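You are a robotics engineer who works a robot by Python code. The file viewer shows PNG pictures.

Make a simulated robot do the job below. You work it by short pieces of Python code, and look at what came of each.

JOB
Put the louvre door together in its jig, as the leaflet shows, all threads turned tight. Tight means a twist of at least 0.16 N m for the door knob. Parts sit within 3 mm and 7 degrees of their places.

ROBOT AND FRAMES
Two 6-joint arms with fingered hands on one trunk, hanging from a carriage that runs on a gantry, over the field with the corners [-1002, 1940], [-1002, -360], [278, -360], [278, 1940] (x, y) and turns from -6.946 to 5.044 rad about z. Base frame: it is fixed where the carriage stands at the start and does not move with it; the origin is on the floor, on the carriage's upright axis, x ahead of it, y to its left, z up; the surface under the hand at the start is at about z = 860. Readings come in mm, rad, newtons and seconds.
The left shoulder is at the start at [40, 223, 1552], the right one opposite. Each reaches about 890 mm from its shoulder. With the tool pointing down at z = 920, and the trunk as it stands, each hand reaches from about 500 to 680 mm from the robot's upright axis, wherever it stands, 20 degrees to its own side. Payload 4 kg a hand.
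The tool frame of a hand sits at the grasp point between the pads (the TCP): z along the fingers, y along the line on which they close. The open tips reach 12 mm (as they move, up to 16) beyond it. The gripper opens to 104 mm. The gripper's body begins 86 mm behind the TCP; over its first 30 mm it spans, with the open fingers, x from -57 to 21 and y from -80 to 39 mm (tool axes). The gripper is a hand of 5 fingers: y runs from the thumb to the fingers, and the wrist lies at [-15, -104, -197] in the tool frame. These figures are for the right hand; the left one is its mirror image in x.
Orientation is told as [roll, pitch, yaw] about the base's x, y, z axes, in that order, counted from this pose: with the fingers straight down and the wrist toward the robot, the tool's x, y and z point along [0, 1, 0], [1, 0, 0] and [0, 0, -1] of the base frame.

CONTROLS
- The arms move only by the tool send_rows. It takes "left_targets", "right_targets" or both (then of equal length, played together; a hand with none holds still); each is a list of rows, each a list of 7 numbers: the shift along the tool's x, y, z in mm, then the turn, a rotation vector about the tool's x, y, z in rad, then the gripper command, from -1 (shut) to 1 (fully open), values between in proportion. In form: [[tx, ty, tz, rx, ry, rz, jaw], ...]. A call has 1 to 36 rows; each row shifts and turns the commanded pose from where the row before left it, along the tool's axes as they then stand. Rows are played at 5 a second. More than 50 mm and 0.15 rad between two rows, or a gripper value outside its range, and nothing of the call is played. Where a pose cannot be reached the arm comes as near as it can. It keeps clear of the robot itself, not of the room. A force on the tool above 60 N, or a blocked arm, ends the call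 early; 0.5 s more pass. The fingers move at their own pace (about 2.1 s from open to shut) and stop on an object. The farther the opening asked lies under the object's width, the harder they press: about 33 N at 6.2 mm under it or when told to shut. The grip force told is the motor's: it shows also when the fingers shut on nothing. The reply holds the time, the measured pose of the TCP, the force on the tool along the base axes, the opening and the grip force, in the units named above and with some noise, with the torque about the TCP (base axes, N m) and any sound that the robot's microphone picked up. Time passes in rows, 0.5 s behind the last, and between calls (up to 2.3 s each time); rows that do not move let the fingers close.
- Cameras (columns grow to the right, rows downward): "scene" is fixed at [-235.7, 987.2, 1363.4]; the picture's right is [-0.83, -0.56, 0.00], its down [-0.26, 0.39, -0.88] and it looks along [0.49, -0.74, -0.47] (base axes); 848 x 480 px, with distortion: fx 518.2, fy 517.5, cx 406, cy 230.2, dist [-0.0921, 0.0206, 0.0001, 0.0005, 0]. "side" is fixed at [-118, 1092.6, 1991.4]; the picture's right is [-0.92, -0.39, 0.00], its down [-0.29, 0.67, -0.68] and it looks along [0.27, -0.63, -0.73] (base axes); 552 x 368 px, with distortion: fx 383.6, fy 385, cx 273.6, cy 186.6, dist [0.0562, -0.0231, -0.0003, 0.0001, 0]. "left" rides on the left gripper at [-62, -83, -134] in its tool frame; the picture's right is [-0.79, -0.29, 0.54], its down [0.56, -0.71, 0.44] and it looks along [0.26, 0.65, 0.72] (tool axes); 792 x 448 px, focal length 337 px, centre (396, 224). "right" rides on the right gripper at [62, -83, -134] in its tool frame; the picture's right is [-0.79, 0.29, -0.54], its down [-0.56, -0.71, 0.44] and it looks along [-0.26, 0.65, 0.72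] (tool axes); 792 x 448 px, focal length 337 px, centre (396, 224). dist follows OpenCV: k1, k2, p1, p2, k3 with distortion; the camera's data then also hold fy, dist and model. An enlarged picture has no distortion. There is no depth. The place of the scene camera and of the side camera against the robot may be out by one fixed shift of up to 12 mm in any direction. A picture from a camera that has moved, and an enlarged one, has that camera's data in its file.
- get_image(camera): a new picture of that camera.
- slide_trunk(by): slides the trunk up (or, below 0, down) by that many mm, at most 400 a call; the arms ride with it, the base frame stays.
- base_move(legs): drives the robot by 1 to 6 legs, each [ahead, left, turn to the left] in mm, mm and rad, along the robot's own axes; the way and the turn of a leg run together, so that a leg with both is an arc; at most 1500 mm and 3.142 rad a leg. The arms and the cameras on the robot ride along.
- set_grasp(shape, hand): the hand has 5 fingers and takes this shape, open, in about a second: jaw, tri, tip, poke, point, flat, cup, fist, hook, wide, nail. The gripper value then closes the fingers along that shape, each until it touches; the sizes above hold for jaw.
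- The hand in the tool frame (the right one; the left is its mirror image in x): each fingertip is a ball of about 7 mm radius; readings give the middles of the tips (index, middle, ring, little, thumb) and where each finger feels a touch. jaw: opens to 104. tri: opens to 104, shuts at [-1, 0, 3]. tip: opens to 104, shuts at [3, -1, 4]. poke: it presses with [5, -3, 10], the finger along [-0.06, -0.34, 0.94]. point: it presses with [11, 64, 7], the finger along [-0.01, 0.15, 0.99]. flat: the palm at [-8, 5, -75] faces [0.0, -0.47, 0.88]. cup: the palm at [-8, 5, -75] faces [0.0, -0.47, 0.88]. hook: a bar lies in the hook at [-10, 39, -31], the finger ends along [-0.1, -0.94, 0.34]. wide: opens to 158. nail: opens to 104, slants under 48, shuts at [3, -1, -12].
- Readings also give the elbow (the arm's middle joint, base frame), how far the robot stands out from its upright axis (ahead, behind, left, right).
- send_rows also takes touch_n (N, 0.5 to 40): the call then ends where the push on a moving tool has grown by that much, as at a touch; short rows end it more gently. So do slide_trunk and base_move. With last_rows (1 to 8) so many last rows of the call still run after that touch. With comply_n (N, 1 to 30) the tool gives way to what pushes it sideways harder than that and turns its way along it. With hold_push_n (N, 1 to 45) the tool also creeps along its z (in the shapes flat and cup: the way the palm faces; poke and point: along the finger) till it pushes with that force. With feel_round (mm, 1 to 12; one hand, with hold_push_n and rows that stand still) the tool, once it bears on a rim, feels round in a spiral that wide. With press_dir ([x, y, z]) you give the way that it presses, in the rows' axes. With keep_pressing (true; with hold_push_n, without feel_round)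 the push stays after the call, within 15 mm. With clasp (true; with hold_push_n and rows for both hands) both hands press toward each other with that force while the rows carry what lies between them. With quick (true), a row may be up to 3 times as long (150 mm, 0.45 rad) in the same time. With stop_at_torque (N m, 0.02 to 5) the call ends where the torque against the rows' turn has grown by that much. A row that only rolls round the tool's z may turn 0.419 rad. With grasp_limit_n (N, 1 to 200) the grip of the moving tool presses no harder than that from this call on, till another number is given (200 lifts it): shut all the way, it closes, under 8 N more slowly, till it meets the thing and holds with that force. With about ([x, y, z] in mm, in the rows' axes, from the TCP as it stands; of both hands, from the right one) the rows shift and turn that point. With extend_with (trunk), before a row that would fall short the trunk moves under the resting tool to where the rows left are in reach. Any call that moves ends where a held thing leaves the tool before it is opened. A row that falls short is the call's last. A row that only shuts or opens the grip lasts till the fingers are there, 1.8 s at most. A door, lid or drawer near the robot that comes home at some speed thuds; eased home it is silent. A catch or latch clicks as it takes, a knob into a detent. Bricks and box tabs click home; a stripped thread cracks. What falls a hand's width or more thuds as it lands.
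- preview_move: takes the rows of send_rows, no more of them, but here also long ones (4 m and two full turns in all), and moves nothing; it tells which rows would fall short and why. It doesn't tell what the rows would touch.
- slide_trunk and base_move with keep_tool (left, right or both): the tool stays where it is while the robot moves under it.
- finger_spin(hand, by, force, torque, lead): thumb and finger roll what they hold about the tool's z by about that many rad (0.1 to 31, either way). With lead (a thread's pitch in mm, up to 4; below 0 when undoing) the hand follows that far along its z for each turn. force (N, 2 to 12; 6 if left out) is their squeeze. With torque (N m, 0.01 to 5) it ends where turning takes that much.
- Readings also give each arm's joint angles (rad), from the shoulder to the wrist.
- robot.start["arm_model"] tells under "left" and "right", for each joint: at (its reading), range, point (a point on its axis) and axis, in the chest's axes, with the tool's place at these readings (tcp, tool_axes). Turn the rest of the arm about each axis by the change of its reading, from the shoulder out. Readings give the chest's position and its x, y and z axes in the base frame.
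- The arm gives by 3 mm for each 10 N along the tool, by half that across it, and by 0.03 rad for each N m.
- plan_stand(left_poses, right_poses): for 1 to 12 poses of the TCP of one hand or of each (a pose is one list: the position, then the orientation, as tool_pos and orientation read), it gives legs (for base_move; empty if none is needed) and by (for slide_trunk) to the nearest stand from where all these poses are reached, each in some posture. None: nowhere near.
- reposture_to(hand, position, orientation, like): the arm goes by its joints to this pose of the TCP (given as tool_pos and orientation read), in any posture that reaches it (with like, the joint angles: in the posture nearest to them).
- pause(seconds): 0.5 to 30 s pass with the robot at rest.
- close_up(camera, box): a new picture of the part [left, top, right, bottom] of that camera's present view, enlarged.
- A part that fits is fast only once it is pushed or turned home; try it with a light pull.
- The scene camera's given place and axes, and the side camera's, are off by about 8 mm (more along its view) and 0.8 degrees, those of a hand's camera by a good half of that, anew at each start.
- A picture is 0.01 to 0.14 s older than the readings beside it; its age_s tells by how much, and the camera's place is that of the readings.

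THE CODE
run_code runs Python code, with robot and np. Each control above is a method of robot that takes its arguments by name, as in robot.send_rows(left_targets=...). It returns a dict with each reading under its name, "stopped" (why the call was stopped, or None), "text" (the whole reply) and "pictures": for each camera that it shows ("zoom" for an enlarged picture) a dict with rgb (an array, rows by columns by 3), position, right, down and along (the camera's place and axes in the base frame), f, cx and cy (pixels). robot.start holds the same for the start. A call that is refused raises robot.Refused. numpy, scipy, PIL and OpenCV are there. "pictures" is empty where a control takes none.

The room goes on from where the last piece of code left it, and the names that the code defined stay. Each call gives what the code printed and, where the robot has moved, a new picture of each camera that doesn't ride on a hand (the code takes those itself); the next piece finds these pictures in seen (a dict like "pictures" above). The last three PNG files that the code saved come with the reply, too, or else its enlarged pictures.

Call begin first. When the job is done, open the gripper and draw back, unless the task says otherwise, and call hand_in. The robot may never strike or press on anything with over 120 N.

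Request:
begin()

```text
The code runs in /workdir/runs/start0.
time: 0.0
left_tool_pos: [627.5, 122.6, 981.6]
left_orientation: [0.001, 0.0, 0.001]
left_wrist_force: [0.1, 0.9, -0.8]
left_ft_torque: [0.0, -0.05, 0.01]
left_width: 103.6
left_grasp_force: 0.1
left_shape: jaw
left_fingertips: [[-10.8, 57.3, 2.6], [9.8, 58.4, 3.5], [30.3, 59.1, -0.6], [55.6, 55.1, -18.1], [-0.1, -58.2, 1.4]]
left_joint angles: [0.485, -0.255, 0.0, 0.82, -0.4, -0.695, 0.272]
left_elbow: [223.0, 136.4, 1272.8]
right_tool_pos: [488.6, -387.7, 1180.2]
right_orientation: [0.001, -0.001, 0.0]
right_wrist_force: [0.1, -0.3, 0.3]
right_ft_torque: [-0.03, 0.01, -0.04]
right_width: 103.7
right_grasp_force: 0.0
right_shape: jaw
right_fingertips: [[11.0, 57.8, 2.8], [-10.3, 59.1, 4.6], [-30.5, 59.2, 0.2], [-55.0, 55.2, -17.7], [0.4, -58.5, 2.7]]
right_joint angles: [0.059, 0.525, 0.0, 2.03, 0.438, -1.395, 0.227]
right_elbow: [85.6, -394.4, 1258.4]
trunk travel left (down, up): [-725.0, 75.0]
robot x, y, heading: [-2.2, 1.5, -0.001]
stands out: [703.0, 94.0, 291.0, 467.0]
chest position: [-0.5, -0.0, 1552.6]
chest axes: [[1.0, 0.0, 0.0], [0.0, 1.0, 0.0], [0.0, 0.0, 1.0]]
at 0 s; pictures: scene, side
```

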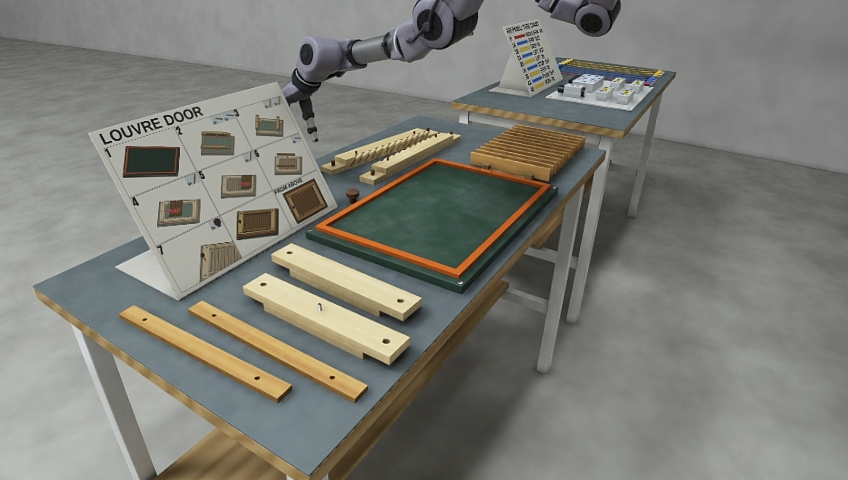

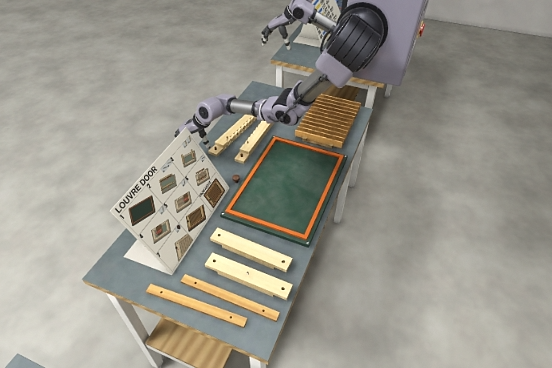

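```python
from PIL import Image
import cv2
def save(p,name):
    Image.fromarray(p['rgb']).save(name)
r=robot.close_up(camera='scene',box=[80,70,350,300]); p=r['pictures']['zoom']; print(p['rgb'].shape, r['text']); save(p,'a.png')
r=robot.close_up(camera='scene',box=[310,110,600,240]); save(r['pictures']['zoom'],'b.png')
r=robot.close_up(camera='scene',box=[100,220,440,420]); save(r['pictures']['zoom'],'c.png')
print(robot.start.keys()); print(robot.start['arm_model'])
```

```text
(482, 848, 3) 2.00 times; it has an f, cx and cy of its own
dict_keys(['stopped', 'text', 'time', 'left_tool_pos', 'left_orientation', 'left_wrist_force', 'left_ft_torque', 'left_width', 'left_grasp_force', 'left_shape', 'left_fingertips', 'left_joint angles', 'left_elbow', 'right_tool_pos', 'right_orientation', 'right_wrist_force', 'right_ft_torque', 'right_width', 'right_grasp_force', 'right_shape', 'right_fingertips', 'right_joint angles', 'right_elbow', 'trunk travel left (down, up)', 'robot x, y, heading', 'stands out', 'chest position', 'chest axes', 'pictures', 'arm_model'])
{'left': {'at': [0.4859, -0.25534, 0.0, 0.81961, -0.40038, -0.69482, 0.27297], 'range': [[-1.15192, 2.96706], [-0.40143, 2.56563], [0.0, 0.0], [0.03491, 2.51327], [-2.86234, 2.86234], [-2.00713, 2.00713], [-3.00197, 3.00197]], 'point': [[40.0, 152.4, 0.0], [40.0, 223.0, 0.0], [86.6, 196.9, -88.3], [222.2, 136.1, -280.3], [308.3, 113.4, -332.8], [522.3, 137.5, -373.6], [555.4, 137.5, -417.6]], 'axis': [[0.0, -1.0, 0.0], [0.8843, 0.0, 0.4669], [0.0, 0.0, 0.0], [-0.118, -0.9676, 0.2234], [-0.9547, 0.1724, 0.2426], [-0.2151, -0.963, -0.1622], [-0.6017, -0.0001, 0.7987]], 'slides': [False, False, False, False, False, False, False], 'tcp': [626.7, 122.5, -570.9], 'tool_axes': [[-0.0002, 1.0, 0.0], [1.0, 0.0002, -0.0001],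 [-0.0001, 0.0, -1.0]]}, 'right': {'at': [0.05986, 0.52482, 0.0, 2.02947, 0.43755, -1.39365, 0.22689], 'range': [[-1.15192, 2.96706], [-0.40143, 2.56563], [0.0, 0.0], [0.03491, 2.51327], [-2.86234, 2.86234], [-2.00713, 2.00713], [-3.00197, 3.00197]], 'point': [[40.0, -152.3, 0.0], [40.0, -223.0, 0.0], [45.3, -274.7, -89.2], [88.0, -395.4, -295.5], [189.0, -387.1, -275.0], [383.4, -401.5, -174.9], [416.5, -401.5, -218.8]], 'axis': [[0.0, -1.0, 0.0], [-0.9982, 0.0, -0.0598], [0.0, 0.0, 0.0], [-0.03, -0.8654, 0.5001], [0.8721, 0.2218, 0.4361], [0.1798, -0.9743, 0.136], [0.6016, -0.0005, -0.7988]], 'slides': [False, False, False, False, False, False, False], 'tcp': [487.8, -386.6, -372.2], 'tool_axes': [[-0.0001, 1.0, -0.0007], [1.0, 0.0001, -0.0003], [-0.0003, -0.0007, -1.0]]}}
at 0 s; pictures: a.png, b.png, c.png
```

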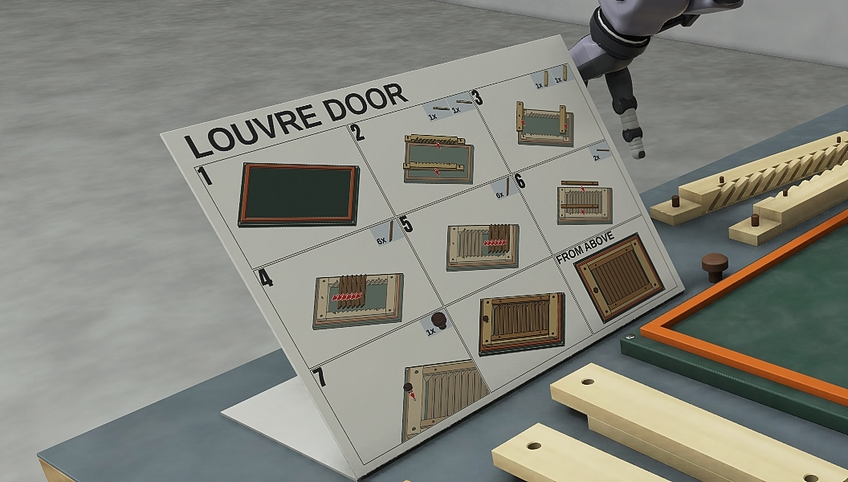

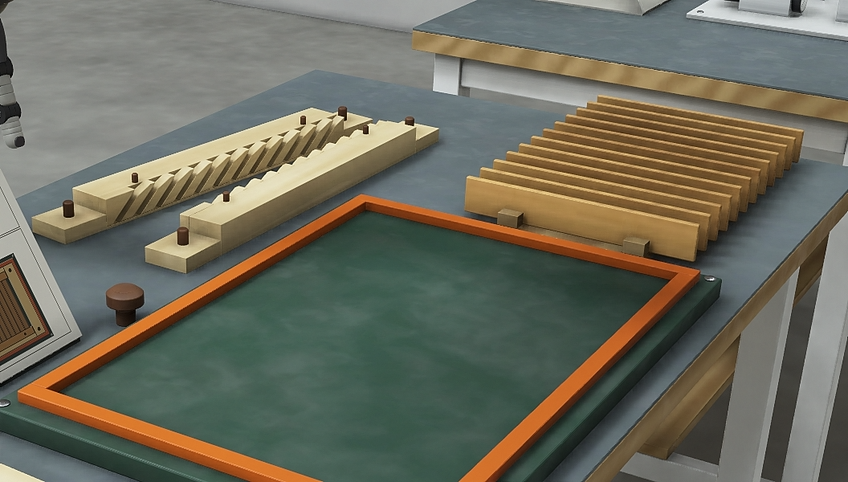

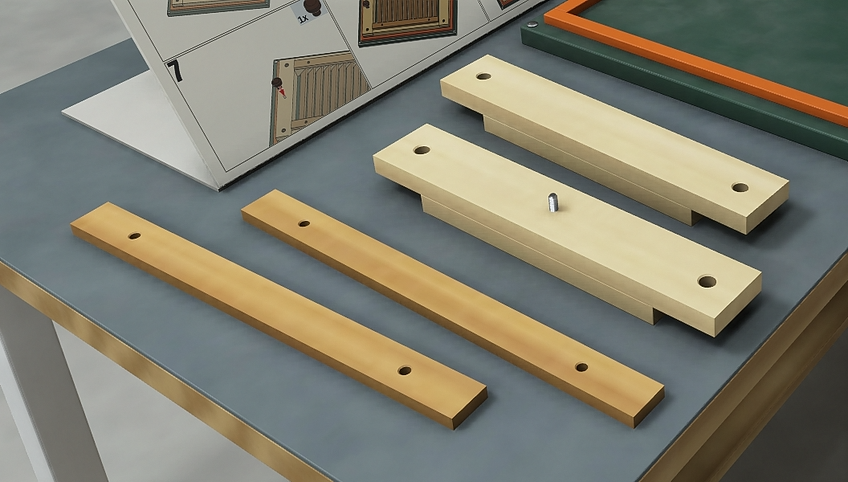

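```python
r=robot.close_up(camera='scene',box=[170,90,300,165]); save(r['pictures']['zoom'],'a.png')
r=robot.close_up(camera='scene',box=[135,160,275,240]); save(r['pictures']['zoom'],'b.png')
r=robot.close_up(camera='scene',box=[175,170,345,285]); save(r['pictures']['zoom'],'c.png')
```

```text
at 0 s; pictures: a.png, b.png, c.png
```

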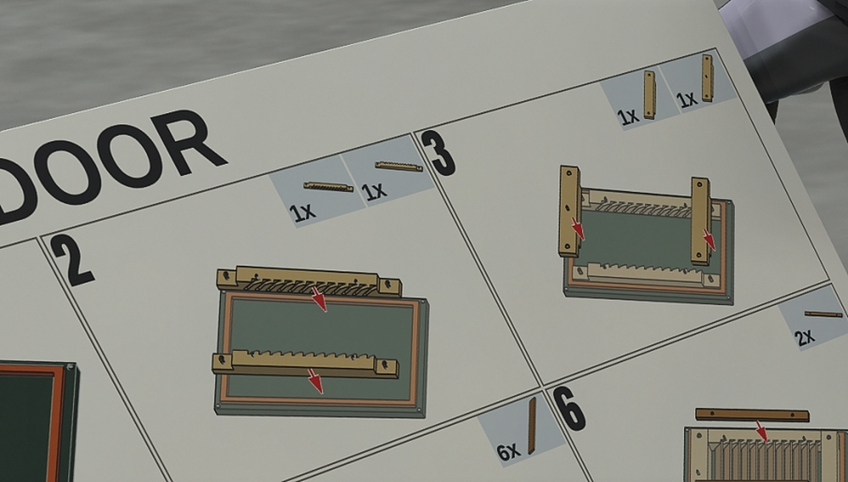

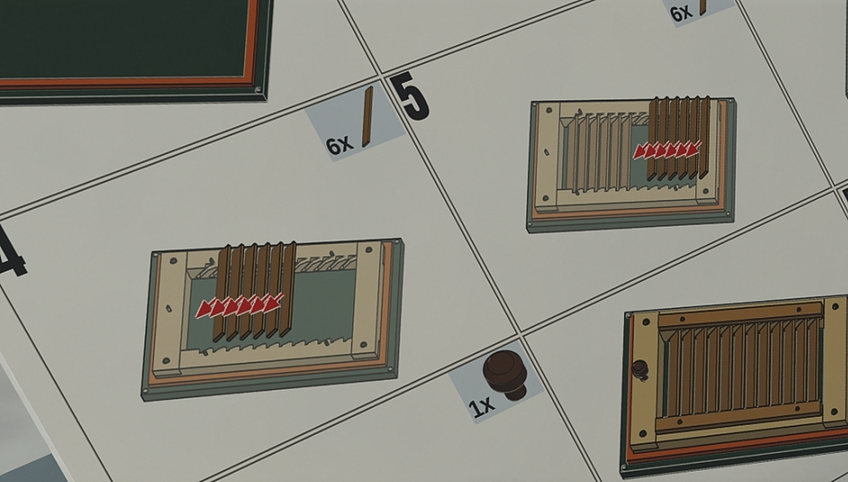

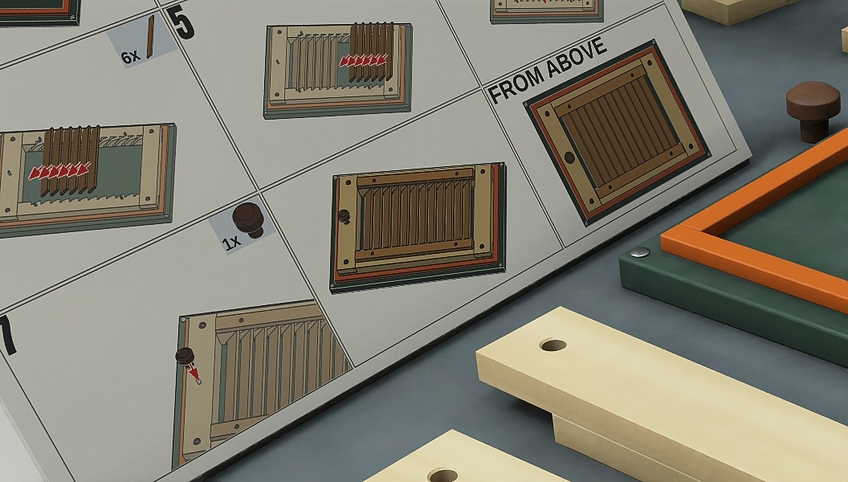

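```python
r=robot.get_image(camera='left'); save(r['pictures']['left'],'a.png'); print({k:v for k,v in r['pictures']['left'].items() if k!='rgb'})
r=robot.get_image(camera='right'); save(r['pictures']['right'],'b.png'); print({k:v for k,v in r['pictures']['right'].items() if k!='rgb'})
print({k:v for k,v in robot.start['pictures']['scene'].items() if k!='rgb'})
print({k:v for k,v in robot.start['pictures']['side'].items() if k!='rgb'})
import time
```

```text
{'position': array([ 543.1,   60.4, 1115.5]), 'right': array([-0.2884, -0.7895, -0.5418]), 'down': array([-0.7057,  0.5577, -0.4369]), 'along': array([ 0.6471,  0.2564, -0.718 ]), 'f': 336.9, 'cx': 396.0, 'cy': 224.0, 'age_s': 0.025}
{'position': array([ 407. , -325.6, 1313.3]), 'right': array([ 0.289 , -0.7884,  0.543 ]), 'down': array([-0.706 , -0.5586, -0.4353]), 'along': array([ 0.6465, -0.2576, -0.7181]), 'f': 336.9, 'cx': 396.0, 'cy': 224.0, 'age_s': 0.036}
{'position': array([-235.7,  987.2, 1363.4]), 'right': array([-0.8316, -0.5554,  0.    ]), 'down': array([-0.2586,  0.3873, -0.8849]), 'along': array([ 0.4915, -0.7359, -0.4657]), 'f': 518.2, 'cx': 406.0, 'cy': 230.2, 'fy': 517.5, 'dist': array([-0.0921,  0.0206,  0.0001,  0.0005,  0.    ]), 'model': 'radial', 'age_s': 0.041}
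{'position': array([-118. , 1092.6, 1991.4]), 'right': array([-0.9196, -0.3929,  0.    ]), 'down': array([-0.2871,  0.6718, -0.6828]), 'along': array([ 0.2683, -0.6279, -0.7306]), 'f': 383.6, 'cx': 273.6, 'cy': 186.6, 'fy': 385.0, 'dist': array([ 0.0562, -0.0231, -0.0003,  0.0001,  0.    ]), 'model': 'radial', 'age_s': 0.015}
at 0 s; pictures: a.png, b.png
```

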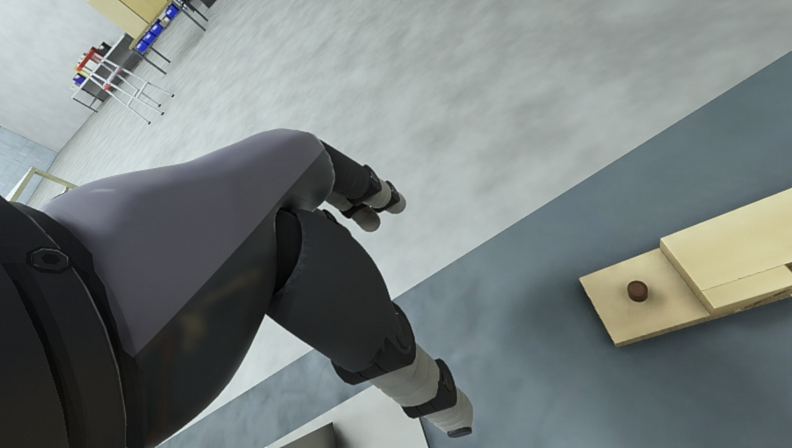

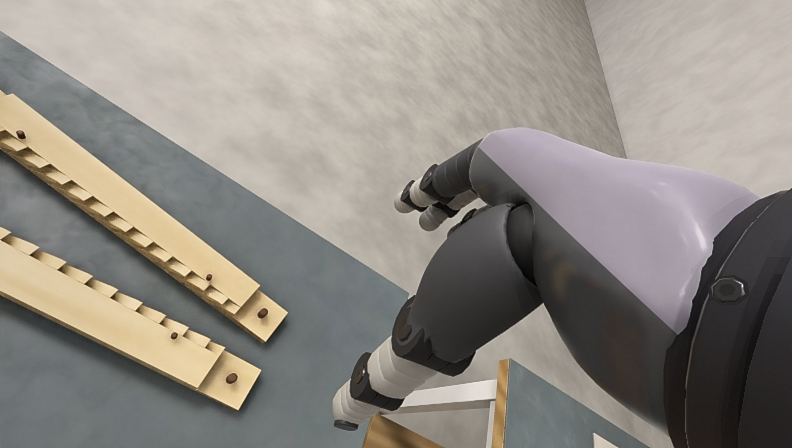

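```python
from scipy.spatial.transform import Rotation as Rot
np.set_printoptions(precision=2,suppress=True,linewidth=160)
def ray(p,u,v):
    fy=p.get('fy',p['f'])
    if 'dist' in p and p['dist'] is not None:
        K=np.array([[p['f'],0,p['cx']],[0,fy,p['cy']],[0,0,1]])
        x,y=cv2.undistortPoints(np.array([[[u,v]]],float),K,np.array(p['dist'],float))[0,0]
    else:
        x=(u-p['cx'])/p['f']; y=(v-p['cy'])/fy
    d=x*np.array(p['right'])+y*np.array(p['down'])+np.array(p['along'])
    return np.array(p['position'],float), d/np.linalg.norm(d)
def onz(p,u,v,z):
    o,d=ray(p,u,v); return o+d*(z-o[2])/d[2]
def proj(p,P):
    P=np.atleast_2d(np.array(P,float))-p['position']
    x=P@p['right'];y=P@p['down'];z=P@p['along']
    x=x/z;y=y/z
    if 'dist' in p and p['dist'] is not None:
        k1,k2,p1,p2,k3=p['dist']; r2=x*x+y*y; s=1+k1*r2+k2*r2**2+k3*r2**3
        x,y=x*s+2*p1*x*y+p2*(r2+2*x*x), y*s+p1*(r2+2*y*y)+2*p2*x*y
    return np.stack([p['cx']+p['f']*x,p['cy']+p.get('fy',p['f'])*y],1)
def tri(obs):
    A=np.zeros((3,3));b=np.zeros(3)
    R=[ray(*o) for o in obs]
    for o,d in R:
        M=np.eye(3)-np.outer(d,d);A+=M;b+=M@o
    X=np.linalg.solve(A,b)
    return X,np.array([np.linalg.norm(np.cross(X-o,d)) for o,d in R])
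def ortho(p,z,x0,x1,y0,y1,s=2.0):
    # picture: up=+x, left=+y
    W=int((y1-y0)*s);H=int((x1-x0)*s)
    yy=y1-(np.arange(W))/s; xx=x1-(np.arange(H))/s
    Y,X=np.meshgrid(yy,xx)
    P=np.stack([X.ravel(),Y.ravel(),np.full(X.size,z)],1)
    uv=proj(p,P); back=((P-p['position'])@p['along'])<=1; uv[back]=-10
    uv=uv.reshape(H,W,2).astype(np.float32)
    return cv2.remap(p['rgb'],uv[...,0],uv[...,1],cv2.INTER_CUBIC)
def grid(im,x0,x1,y0,y1,s,step=50,lines=True):
    im=im.copy();ov=im.copy()
    for x in np.arange(np.ceil(x0/step)*step,x1+1e-6,step):
        v=int(round((x1-x)*s)); cv2.line(ov,(0,v),(im.shape[1] if lines else 12,v),(255,255,0),1); cv2.putText(im,'%d'%x,(2,v-2),0,0.4,(255,0,0),1);cv2.putText(ov,'%d'%x,(2,v-2),0,0.4,(255,0,0),1)
    for y in np.arange(np.ceil(y0/step)*step,y1+1e-6,step):
        u=int(round((y1-y)*s)); cv2.line(ov,(u,0),(u,im.shape[0] if lines else 12),(255,255,0),1); cv2.putText(im,'%d'%y,(u+2,12),0,0.4,(255,0,0),1);cv2.putText(ov,'%d'%y,(u+2,12),0,0.4,(255,0,0),1)
    return cv2.addWeighted(im,0.65,ov,0.35,0)
S0=robot.start['pictures']['scene'];D0=robot.start['pictures']['side']
for nm,p in(('a.png',S0),('b.png',D0)):
    Image.fromarray(grid(ortho(p,880,50,800,-450,1050,0.9),50,800,-450,1050,0.9,100)).save(nm)
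print(tri([(S0,459,277),(D0,311,238)]),tri([(S0,315,228),(D0,225,211)]),tri([(S0,310,475),(D0,266,359)]),tri([(S0,34,286),(D0,83,279)]))
```

```text
(array([ 76.44, 342.51, 908.08]), array([12.93, 12.93])) (array([399.75, 344.22, 903.25]), array([5.1, 5.1])) (array([ 54.87, 741.95, 867.66]), array([0.21, 0.21])) (array([691.02, 751.8 , 882.31]), array([2.73, 2.73]))
at 0 s; pictures: a.png, b.png
```

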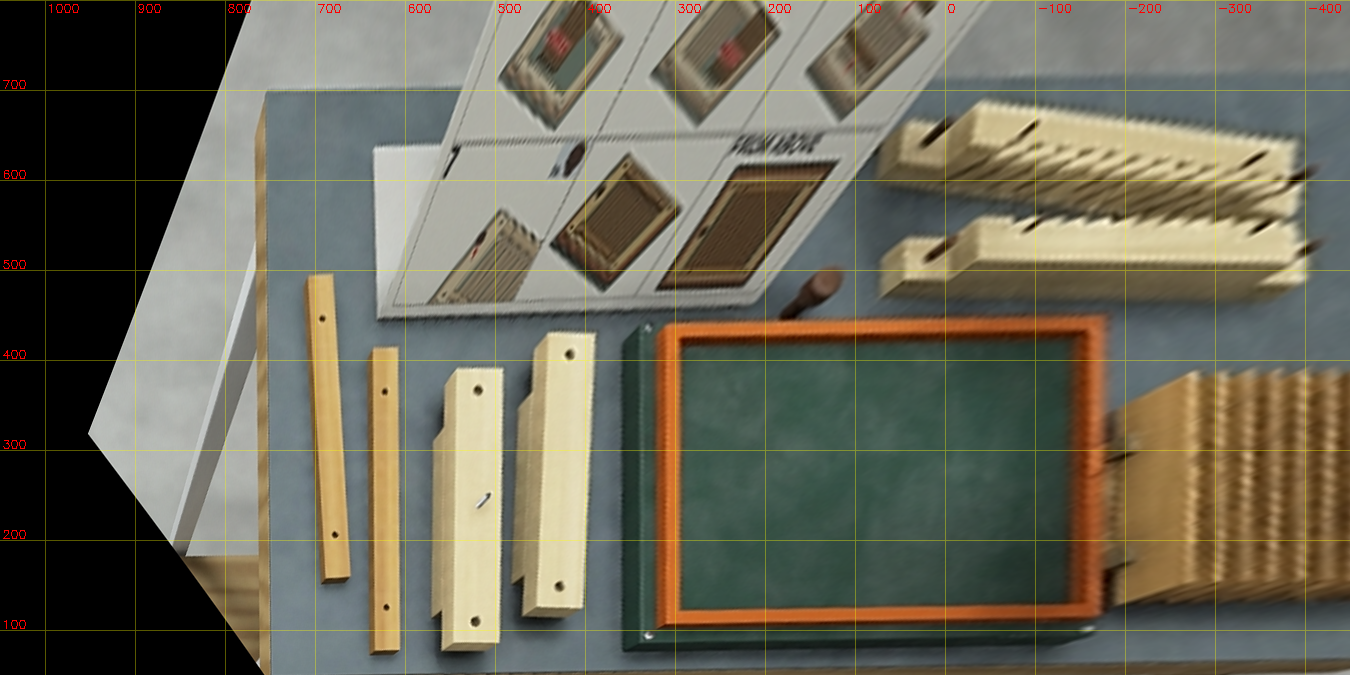

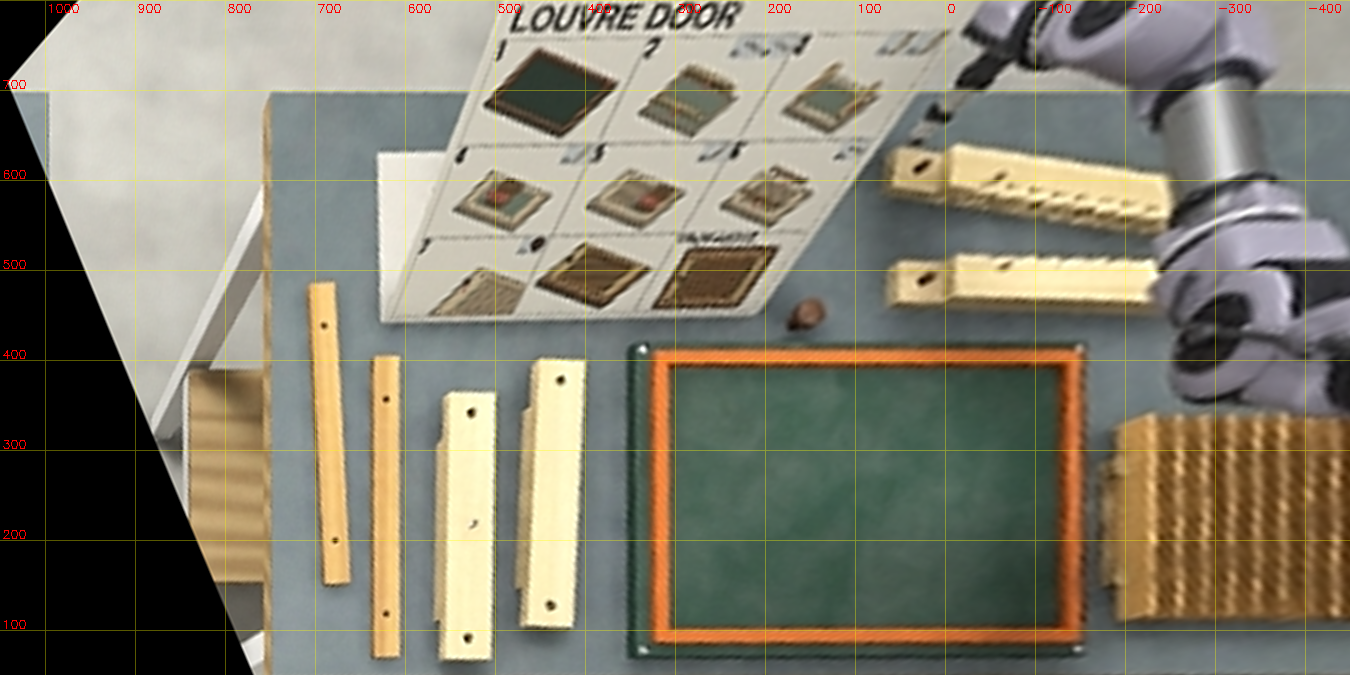

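```python
R0=np.array([[0,1,0],[1,0,0],[0,0,-1.]]).T
def RofO(o): return Rot.from_euler('xyz',o).as_matrix()@R0
def OofR(R): return Rot.from_matrix(R@R0.T).as_euler('xyz')
ST={'r':robot.start}
def upd(r):
    if 'left_tool_pos' in r: ST['r']=r
    return r
def pose(h,r=None):
    r=r or ST['r']; return np.array(r[h+'_tool_pos'],float),RofO(r[h+'_orientation'])
L=[]
for i in range(6):
    r=upd(robot.pause(seconds=0.5)); L.append(r['left_tool_pos']+r['left_orientation']+r['left_wrist_force'] if isinstance(r['left_tool_pos'],list) else np.r_[r['left_tool_pos'],r['left_orientation'],r['left_wrist_force']])
np.set_printoptions(precision=3)
print(np.array(L)); print(r['text'])
r=robot.get_image(camera='left'); print(r.keys(), r['text']); print({k:v for k,v in r['pictures']['left'].items() if k!='rgb'})
r=robot.close_up(camera='side',box=[180,0,480,200]); save(r['pictures']['zoom'],'a.png')
r=robot.close_up(camera='scene',box=[315,115,475,195]); save(r['pictures']['zoom'],'b.png')
r=robot.close_up(camera='scene',box=[455,115,600,195]); save(r['pictures']['zoom'],'c.png')
```

```text
[[627.5   122.6   981.5     0.001   0.      0.001   0.7     0.7    -0.9  ]
 [627.5   122.6   981.6     0.001   0.      0.001   0.1     0.     -0.4  ]
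 [627.5   122.6   981.6     0.001   0.      0.001   0.7     0.2    -0.3  ]
 [627.5   122.6   981.6     0.001   0.      0.001   0.4    -0.5     0.2  ]
 [627.5   122.6   981.6     0.001   0.      0.001  -0.5    -0.3    -0.5  ]
 [627.5   122.6   981.6     0.001   0.      0.001  -1.5     0.3     0.1  ]]
time: 3.1
left_tool_pos: [627.5, 122.6, 981.6]
left_orientation: [0.001, 0.0, 0.001]
left_wrist_force: [-1.5, 0.3, 0.1]
left_mean force: [0.18, -0.44, 0.18]
left_ft_torque: [-0.02, -0.01, 0.0]
left_width: 103.6
left_grasp_force: 0.1
left_shape: jaw
left_fingertips: [[-10.8, 57.3, 2.6], [9.8, 58.4, 3.5], [30.3, 59.1, -0.6], [55.6, 55.1, -18.1], [-0.1, -58.2, 1.4]]
left_joint angles: [0.485, -0.255, 0.0, 0.82, -0.4, -0.695, 0.272]
left_elbow: [223.0, 136.4, 1272.8]
right_tool_pos: [488.6, -387.7, 1180.2]
right_orientation: [0.001, -0.001, 0.0]
right_wrist_force: [-0.3, 0.8, 0.3]
right_mean force: [0.07, 0.09, -0.24]
right_ft_torque: [0.01, 0.01, 0.0]
right_width: 103.7
right_grasp_force: 0.0
right_shape: jaw
right_fingertips: [[11.0, 57.8, 2.8], [-10.3, 59.1, 4.6], [-30.5, 59.2, 0.2], [-55.0, 55.2, -17.7], [0.4, -58.5, 2.7]]
right_joint angles: [0.059, 0.525, 0.0, 2.03, 0.438, -1.395, 0.227]
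right_elbow: [85.6, -394.4, 1258.4]
trunk travel left (down, up): [-725.0, 75.0]
robot x, y, heading: [-2.2, 1.5, -0.001]
stands out: [703.0, 94.0, 291.0, 467.0]
chest position: [-0.5, -0.0, 1552.6]
chest axes: [[1.0, 0.0, 0.0], [0.0, 1.0, 0.0], [0.0, 0.0, 1.0]]
dict_keys(['stopped', 'text', 'taken', 'pictures']) taken
{'position': array([ 543.1,   60.4, 1115.5]), 'right': array([-0.288, -0.789, -0.542]), 'down': array([-0.706,  0.558, -0.437]), 'along': array([ 0.647,  0.256, -0.718]), 'f': 336.9, 'cx': 396.0, 'cy': 224.0, 'age_s': 0.024}
at 3 s; pictures: scene, side, a.png, b.png, c.png
```

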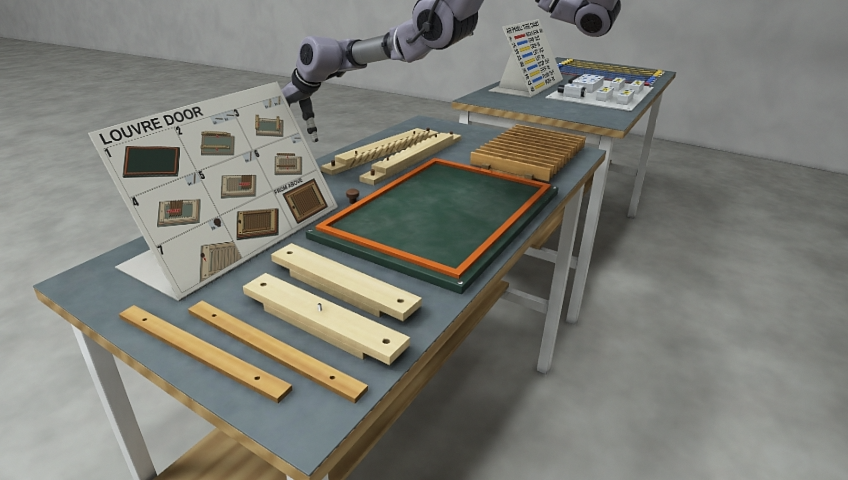

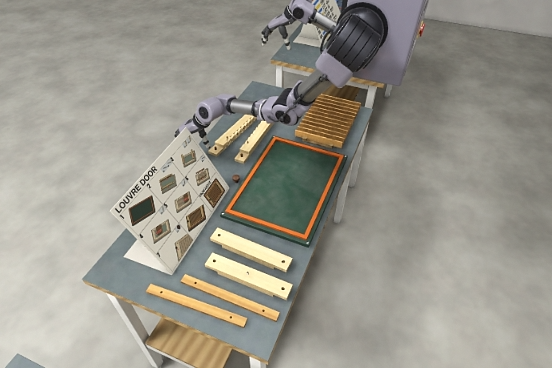

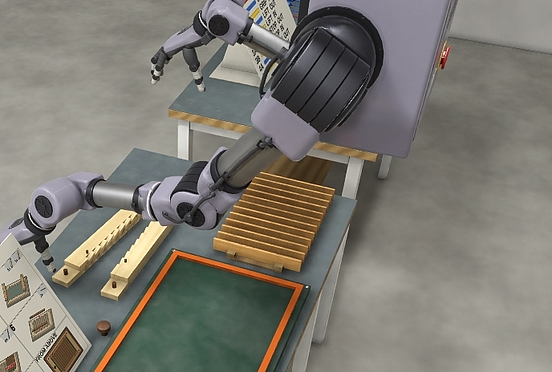

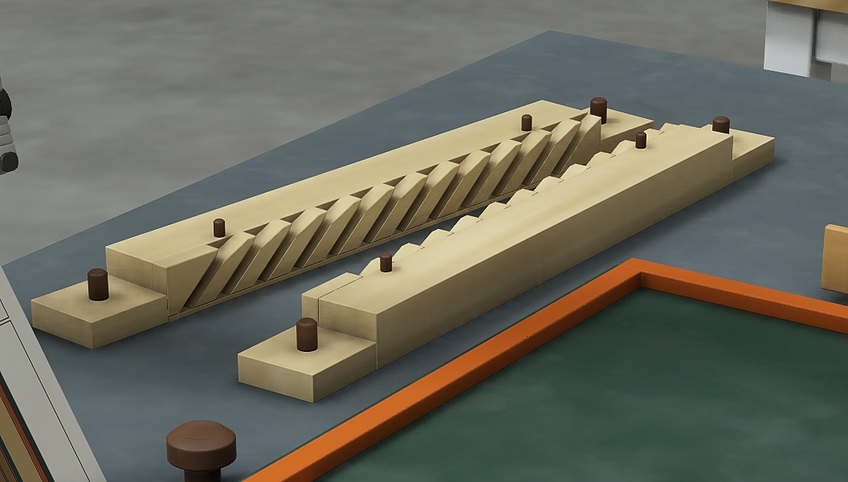

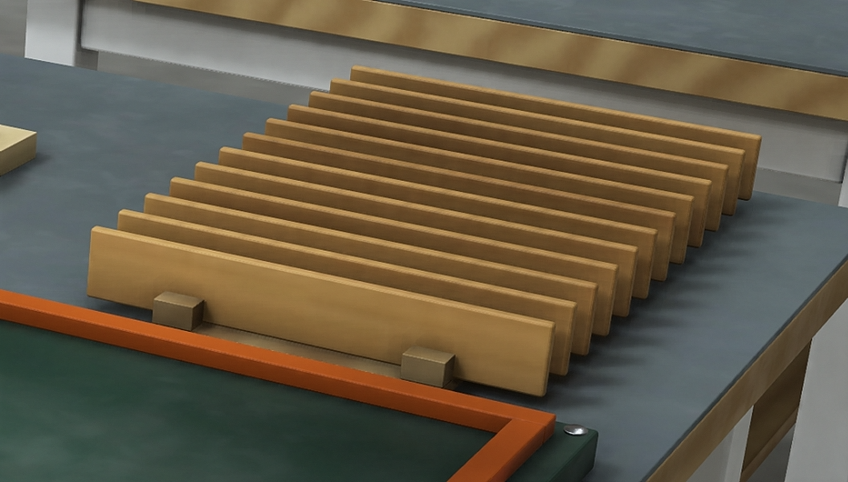

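```python
from scipy.optimize import least_squares
AM=robot.start['arm_model']
IDX=[0,1,3,4,5,6]
def fk(h,q,pts=False):
    m=AM[h];R=np.eye(3);t=np.zeros(3);P=[]
    for i in range(7):
        p=np.array(m['point'][i]);P.append(R@p+t)
        if i==2: continue
        a=np.array(m['axis'][i]);a=a/np.linalg.norm(a)
        Ri=Rot.from_rotvec(a*(q[i]-m['at'][i])).as_matrix()
        t=t+R@(p-Ri@p);R=R@Ri
    T=R@np.array(m['tcp'])+t; RR=R@np.array(m['tool_axes']).T
    return (T,RR,np.array(P)) if pts else (T,RR)
def Rz(a): return Rot.from_euler('z',a).as_matrix()
def stand(r=None):
    r=r or ST['r']; c=np.array(r['chest position']); ax=np.array(r['chest axes']); return np.r_[c,r['robot x, y, heading'][2]]
def ik(h,P,R,st=None,q0=None):
    st=stand() if st is None else np.array(st,float)
    Rc=Rz(st[3]);Pl=Rc.T@(np.array(P,float)-st[:3]);Rl=Rc.T@R
    rg=np.array(AM[h]['range'])[IDX]
    q0=np.array(ST['r'][h+'_joint angles'] if q0 is None else q0,float)
    def f(x):
        q=np.zeros(7);q[IDX]=x;T,RR=fk(h,q)
        return np.r_[T-Pl,300*Rot.from_matrix(RR@Rl.T).as_rotvec()]
    s=least_squares(f,np.clip(q0[IDX],rg[:,0]+1e-4,rg[:,1]-1e-4),bounds=(rg[:,0],rg[:,1]),max_nfev=60)
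    q=np.zeros(7);q[IDX]=s.x
    return q,np.linalg.norm(s.fun),np.min(np.minimum(s.x-rg[:,0],rg[:,1]-s.x))
JAW={'left':1.0,'right':1.0}
def mkrows(h,P,R,jaw=None,step=40,astep=0.12,frm=None,n=None):
    P0,Ra=frm if frm is not None else pose(h)
    P=np.array(P,float);rv=Rot.from_matrix(Ra.T@R).as_rotvec()
    if n is None: n=max(1,int(np.ceil(np.linalg.norm(P-P0)/step)),int(np.ceil(np.linalg.norm(rv)/astep)))
    j=JAW[h] if jaw is None else jaw
    rows=[];Rk=Ra
    for k in range(n):
        rows.append([float(x) for x in np.r_[Rk.T@(P-P0)/n,rv/n,j]]);Rk=Rk@Rot.from_rotvec(rv/n).as_matrix()
    return rows
def brief(h,r=None):
    r=r or ST['r']
    print(h[0].upper(),'t=%.0f'%r['time'],'pos',np.array(r[h+'_tool_pos']),'ori',np.array(r[h+'_orientation']),'F',np.array(r.get(h+'_mean force',r[h+'_wrist_force'])),'T',np.array(r[h+'_ft_torque']),'w',r[h+'_width'],'g',r[h+'_grasp_force'],'stop:',r['stopped'],[ (k,r[k]) for k in r if 'sound' in k or 'heard' in k])
def send(h,rows,**kw):
    r=None
    for i in range(0,len(rows),36):
        r=upd(robot.send_rows(**{h+'_targets':rows[i:i+36]},**kw))
        JAW[h]=rows[min(i+35,len(rows)-1)][6]
        if r['stopped']: break
    return r
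def move(h,P,R=None,jaw=None,step=40,astep=0.12,check=True,quiet=False,**kw):
    if R is None: R=pose(h)[1]
    R=np.array(R,float)
    if R.shape==(3,): R=RofO(R)
    rows=mkrows(h,P,R,jaw,step,astep)
    r=send(h,rows,**kw)
    if not quiet: brief(h,r)
    return r
def prev(h,P,R):
    R=np.array(R,float)
    if R.shape==(3,): R=RofO(R)
    return robot.preview_move(**{h+'_targets':mkrows(h,P,R)[:36]})['text']
print(prev('left',[560,100,1200],[0,0,0]))
r=move('left',[600,100,1100],[0,0,0]); r=move('left',[520,100,1200],[0,0,0]); print(r['text'])
T,RR=fk('left',r['left_joint angles']); print(T+stand()[:3],OofR(RR))
```

```text
left hand would fall short: row 1, 2, 3, 4, 5, 6 (row 1: the arm would meet the robot's body; short by 36.0 mm and 0.0 rad; the last pose is in reach with the trunk moved by -650.0 mm; with extend_with the robot looks for a place from which the rows are in reach)
left fingertips at the last pose, as now bent (base frame): [[617.0, 89.0, 1197.0], [618.0, 110.0, 1195.0], [618.0, 131.0, 1199.0], [614.0, 155.0, 1217.0], [500.0, 100.0, 1198.0]]
L t=4 pos [624.7 122.  983.9] ori [0.001 0.    0.001] F [-0.3  0.8 -0.3] T [-0.03  0.03 -0.01] w 103.6 g 0.0 stop: None []
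L t=4 pos [624.8 121.9 984.1] ori [0.001 0.    0.001] F [ 0.3 -0.6 -0.7] T [-0.01 -0.06  0.04] w 103.6 g 0.0 stop: None []
time: 3.9
left_tool_pos: [624.8, 121.9, 984.1]
left_orientation: [0.001, 0.0, 0.001]
left_wrist_force: [0.3, -0.6, -0.7]
left_ft_torque: [-0.01, -0.06, 0.04]
left_width: 103.6
left_grasp_force: 0.0
left_shape: jaw
left_fingertips: [[-10.8, 57.3, 2.6], [9.8, 58.4, 3.5], [30.3, 59.1, -0.6], [55.6, 55.1, -18.1], [-0.1, -58.2, 1.4]]
left_joint angles: [0.482, -0.258, 0.0, 0.836, -0.4, -0.705, 0.267]
left_elbow: [219.1, 137.0, 1273.5]
left hand out of reach, approached as far as the arm can: row 1 (row 1: the arm would meet the robot's body; short by 34.0 mm and 0.0 rad)
right_tool_pos: [488.6, -387.7, 1180.1]
right_orientation: [0.001, -0.001, 0.0]
right_wrist_force: [0.0, -0.5, -0.1]
right_ft_torque: [0.03, 0.0, 0.02]
right_width: 103.7
right_grasp_force: 0.1
right_shape: jaw
right_fingertips: [[11.0, 57.8, 2.8], [-10.3, 59.1, 4.6], [-30.5, 59.2, 0.2], [-55.0, 55.2, -17.7], [0.4, -58.5, 2.7]]
right_joint angles: [0.059, 0.525, 0.0, 2.03, 0.438, -1.395, 0.227]
right_elbow: [85.6, -394.4, 1258.4]
left joints allow a turn about the tool's z of: [1.047, 0.0]
trunk travel left (down, up): [-725.0, 75.0]
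robot x, y, heading: [-2.2, 1.5, -0.001]
stands out: [702.0, 94.0, 291.0, 467.0]
chest position: [-0.5, -0.0, 1552.6]
chest axes: [[1.0, 0.0, 0.0], [0.0, 1.0, 0.0], [0.0, 0.0, 1.0]]
[626.484 122.12  984.962] [ 0.001 -0.002 -0.   ]
at 4 s; pictures: scene, side
```

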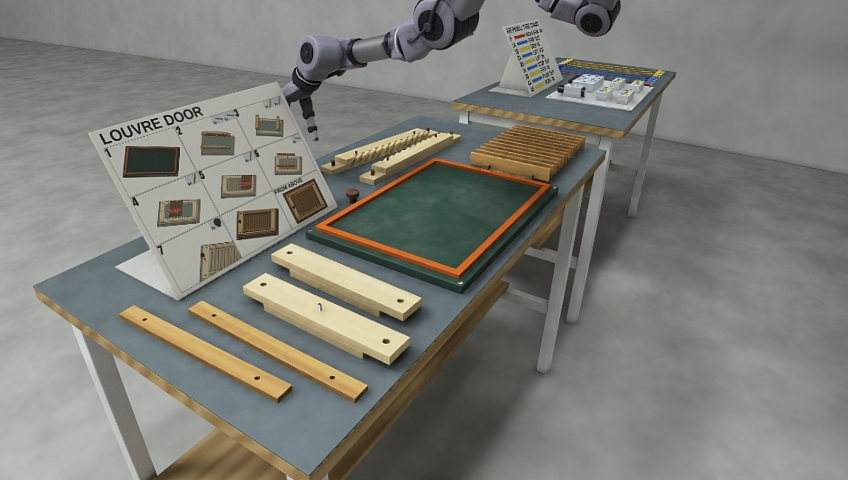

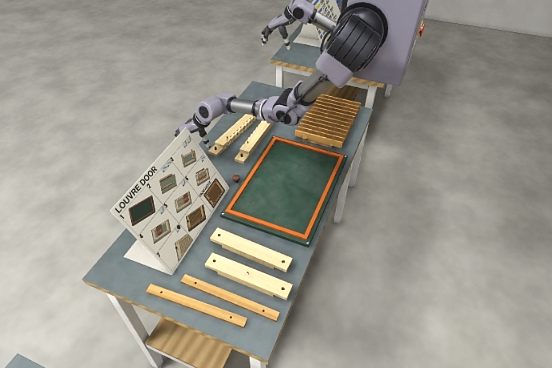

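```python
print(tri([(S0,88,131),(D0,109,210)]),tri([(S0,281,82),(D0,186,127)]),tri([(S0,179,299),(D0,172,275)]),tri([(S0,338,206),(D0,229,187)]))
for P in ([625,122,1200],[640,140,1100],[640,150,1200],[600,200,1200],[490,388,1180]):
    print(P,ik('left',P,R0)); print(prev('left',P,[0,0,0]).split('\n')[0])
```

```text
(array([ 589.435,  632.035, 1141.299]), array([2.418, 2.418])) (array([ 594.136,  217.764, 1138.315]), array([1.097, 1.097])) (array([435.881, 632.432, 888.397]), array([1.671, 1.671])) (array([449.638, 219.466, 888.263]), array([4.394, 4.394]))
[625, 122, 1200] (array([ 0.529, -0.374,  0.   ,  1.47 , -0.381, -1.361,  0.038]), np.float64(3.561912389633733e-10), np.float64(0.027494308676897894))
left hand would fall short: row 1, 2, 3, 4, 5, 6 (row 1: the arm would meet the robot's body; short by 36.0 mm and 0.0 rad; the last pose is in reach with the trunk moved by -250.0 mm; with extend_with the robot looks for a place from which the rows are in reach)
[640, 140, 1100] (array([ 0.492, -0.275,  0.   ,  1.222, -0.309, -1.082,  0.106]), np.float64(1.4824313803185916e-13), np.float64(0.12686554883334328))
left hand would fall short: row 1, 2, 3 (row 1: the arm would meet the robot's body; short by 37.0 mm and 0.0 rad; the last pose is in reach with the trunk moved by 50.0 mm; with extend_with the robot looks for a place from which the rows are in reach)
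[640, 150, 1200] (array([ 0.567, -0.293,  0.   ,  1.436, -0.299, -1.364,  0.04 ]), np.float64(2.2009401534134575e-12), np.float64(0.10852867213080275))
left hand would fall short: row 1, 2, 3, 4, 5, 6 (row 1: the arm would meet the robot's body; short by 35.0 mm and 0.0 rad; another posture of the arm reaches the last pose; with extend_with the robot looks for a place from which the rows are in reach)
[600, 200, 1200] (array([ 0.46 , -0.202,  0.   ,  1.654, -0.201, -1.467, -0.016]), np.float64(2.8682221504354004e-13), np.float64(0.19912961676470442))
left hand would fall short: row 1, 2, 3, 4, 5, 6 (row 1: the arm would meet the robot's body; short by 37.0 mm and 0.0 rad; another posture of the arm reaches the last pose; with extend_with the robot looks for a place from which the rows are in reach)
[490, 388, 1180] (array([ 0.066,  0.527,  0.   ,  2.019,  0.441, -1.39 ,  0.224]), np.float64(2.6017339410190944e-13), np.float64(0.4946328330973917))
left hand would fall short: row 1, 2, 3, 4, 5, 6, 7, 8, 9 (row 1: the arm would meet the robot's body; short by 37.0 mm and 0.0 rad; another posture of the arm reaches the last pose; with extend_with the robot looks for a place from which the rows are in reach)
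at 4 s; pictures: scene, side
```

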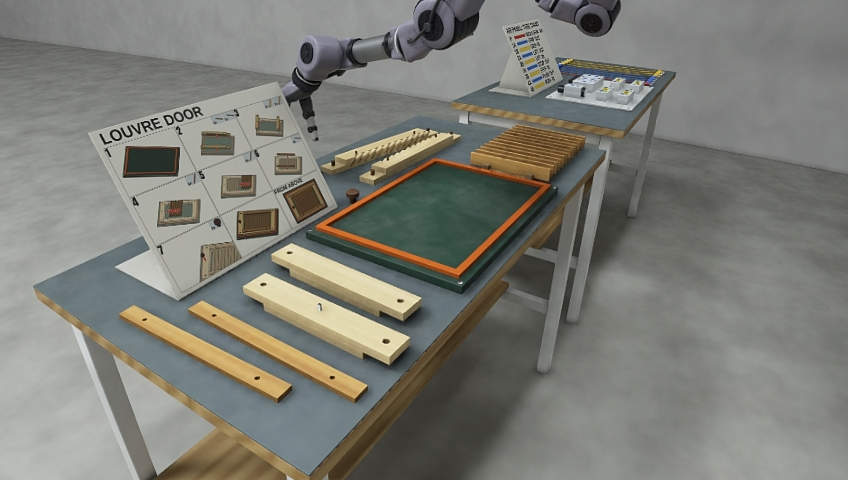

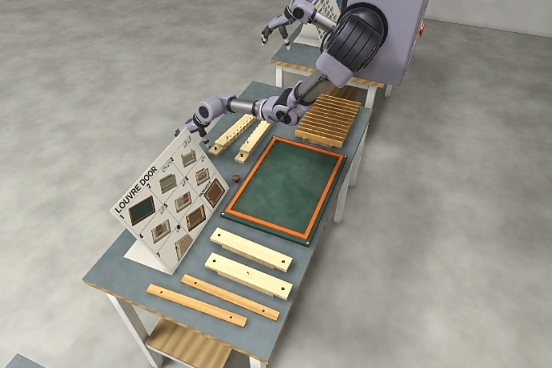

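```python
r=upd(robot.slide_trunk(by=60)); brief('left')
r=upd(robot.base_move(legs=[[-250,-100,0]])); brief('left'); print(r['robot x, y, heading'],r['chest position'])
P,R=pose('left')
for d in ([0,30,0],[0,100,20],[-30,150,80]):
    print(prev('left',P+d,[0,0,0]).split('\n')[0])
```

```text
L t=5 pos [ 625.7  121.8 1044.3] ori [0.001 0.    0.001] F [ 0.3  0.7 -0.2] T [-0.02  0.    0.  ] w 103.6 g 0.0 stop: None []
L t=7 pos [ 375.9   21.2 1043. ] ori [0.001 0.    0.001] F [ 0.2 -0.8 -0.3] T [-0.02  0.01 -0.02] w 103.6 g 0.1 stop: None []
[-249.1, -101.8, -0.0] [-250.2, -101.2, 1612.1]
every row is in reach
every row is in reach
every row is in reach
at 7 s; pictures: scene, side
```

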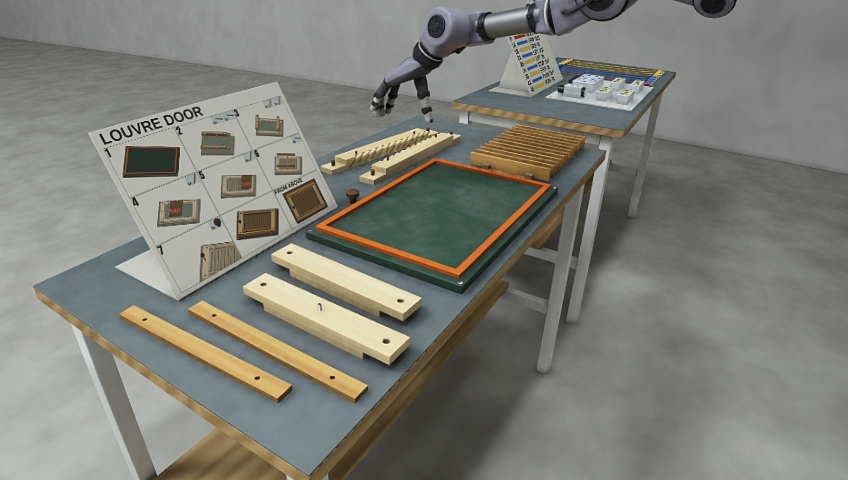

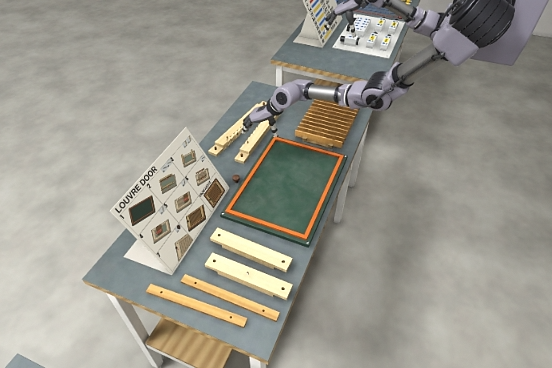

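```python
SHOTS=[]
def shot(h,name=None,box=None):
    if box is None: p=robot.get_image(camera=h)['pictures'][h]
    else: p=robot.close_up(camera=h,box=[int(b) for b in box])['pictures']['zoom']
    p=dict(p);p['cam']=h;p['box']=box
    if h in('left','right'): p['tool']=pose(h); p['st']=stand(); p['q']=np.array(ST['r'][h+'_joint angles'])
    p['id']=len(SHOTS);SHOTS.append(p)
    if name: save(p,name)
    return p
P,R=pose('left')
r=move('left',P+[-30,150,80],[0,0,0]); r=move('left',[280,270,1200],[0,0,0])
r=upd(robot.pause(seconds=0.5))
shot('left','a.png');shot('right','b.png')
```

```text
L t=9 pos [ 345.8  170.7 1122.5] ori [0.001 0.    0.001] F [ 0.  -0.9  0.2] T [-0.03 -0.01  0.01] w 103.6 g 0.0 stop: None []
L t=11 pos [ 278.7  272.  1200.3] ori [0.001 0.    0.001] F [ 0.2  0.2 -0.6] T [-0.01  0.04 -0.02] w 103.6 g 0.0 stop: None []
at 11 s; pictures: scene, side, a.png, b.png
```

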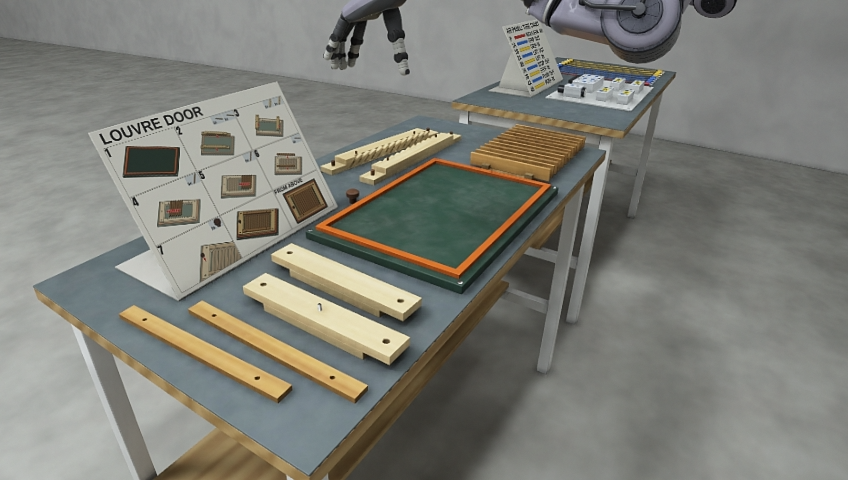

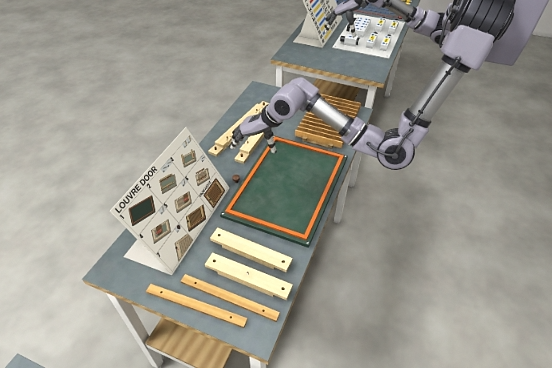

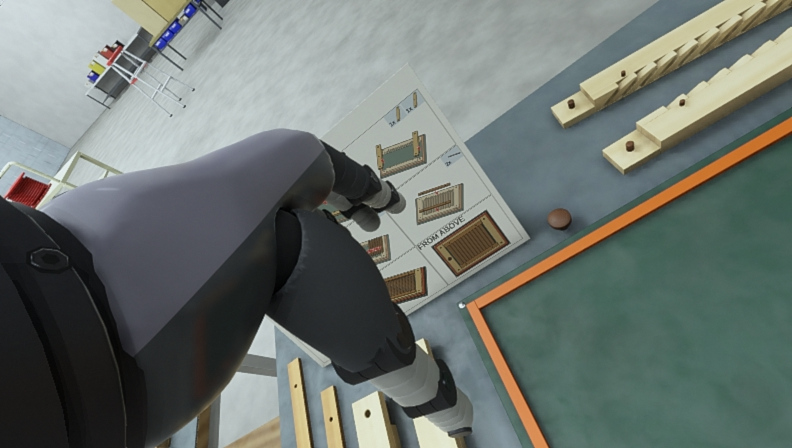

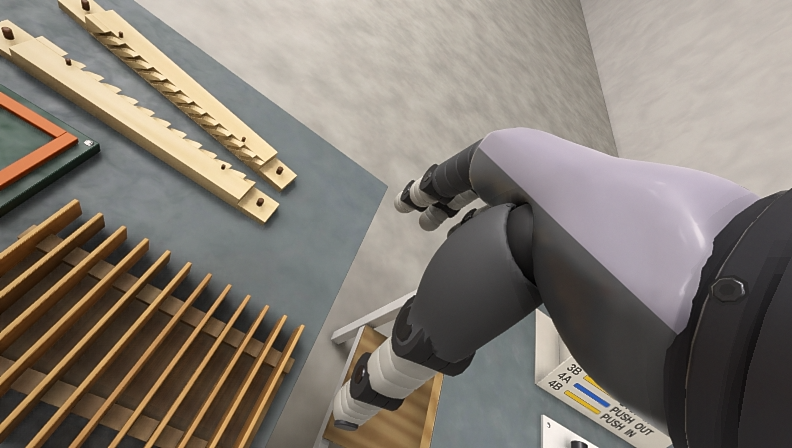

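```python
p=shot('left','a.png',[400,190,532,290]); print({k:v for k,v in p.items() if k not in('rgb','tool')},p['rgb'].shape)
p=shot('left','b.png',[360,110,492,230]); print({k:v for k,v in p.items() if k not in('rgb','tool')},p['rgb'].shape)
p=shot('right','c.png',[0,0,330,230]); print({k:v for k,v in p.items() if k not in('rgb','tool')},p['rgb'].shape)
print({k:v for k,v in SHOTS[0].items() if k not in('rgb',)})
```

```text
{'position': array([ 197.5,  208.4, 1335. ]), 'right': array([-0.289, -0.788, -0.543]), 'down': array([-0.707,  0.558, -0.434]), 'along': array([ 0.646,  0.259, -0.719]), 'f': 1509.2, 'cx': 82.4, 'cy': 152.3, 'age_s': 0.034, 'cam': 'left', 'box': [400, 190, 532, 290], 'st': array([-250.6, -101.4, 1612.1,   -0. ]), 'q': array([ 0.178,  0.346,  0.   ,  1.813,  0.316, -1.333,  0.084]), 'id': 2} (448, 792, 3)
{'position': array([ 197.5,  208.4, 1335. ]), 'right': array([-0.289, -0.788, -0.543]), 'down': array([-0.707,  0.558, -0.434]), 'along': array([ 0.646,  0.259, -0.719]), 'f': 1257.7, 'cx': 284.0, 'cy': 425.6, 'age_s': 0.034, 'cam': 'left', 'box': [360, 110, 492, 230], 'st': array([-250.6, -101.4, 1612.1,   -0. ]), 'q': array([ 0.178,  0.346,  0.   ,  1.813,  0.316, -1.333,  0.084]), 'id': 3} (448, 792, 3)
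{'position': array([ 153.9, -426.5, 1372.9]), 'right': array([ 0.29 , -0.788,  0.543]), 'down': array([-0.705, -0.56 , -0.436]), 'along': array([ 0.647, -0.257, -0.718]), 'f': 656.2, 'cx': 771.3, 'cy': 436.3, 'age_s': 0.044, 'cam': 'right', 'box': [0, 0, 330, 230], 'st': array([-250.6, -101.4, 1612.1,   -0. ]), 'q': array([ 0.059,  0.525,  0.   ,  2.03 ,  0.438, -1.393,  0.227]), 'id': 4} (448, 792, 3)
{'position': array([ 197.5,  208.4, 1335. ]), 'right': array([-0.289, -0.788, -0.543]), 'down': array([-0.707,  0.558, -0.434]), 'along': array([ 0.646,  0.259, -0.719]), 'f': 336.9, 'cx': 396.0, 'cy': 224.0, 'age_s': 0.034, 'cam': 'left', 'box': None, 'tool': (array([ 278.7,  271.9, 1200.1]), array([[-0.001,  1.   , -0.   ],
       [ 1.   ,  0.001,  0.001],
       [ 0.001, -0.   , -1.   ]])), 'st': array([-250.6, -101.4, 1612.1,   -0. ]), 'q': array([ 0.178,  0.346,  0.   ,  1.813,  0.316, -1.333,  0.084]), 'id': 0}
at 11 s; pictures: a.png, b.png, c.png
```

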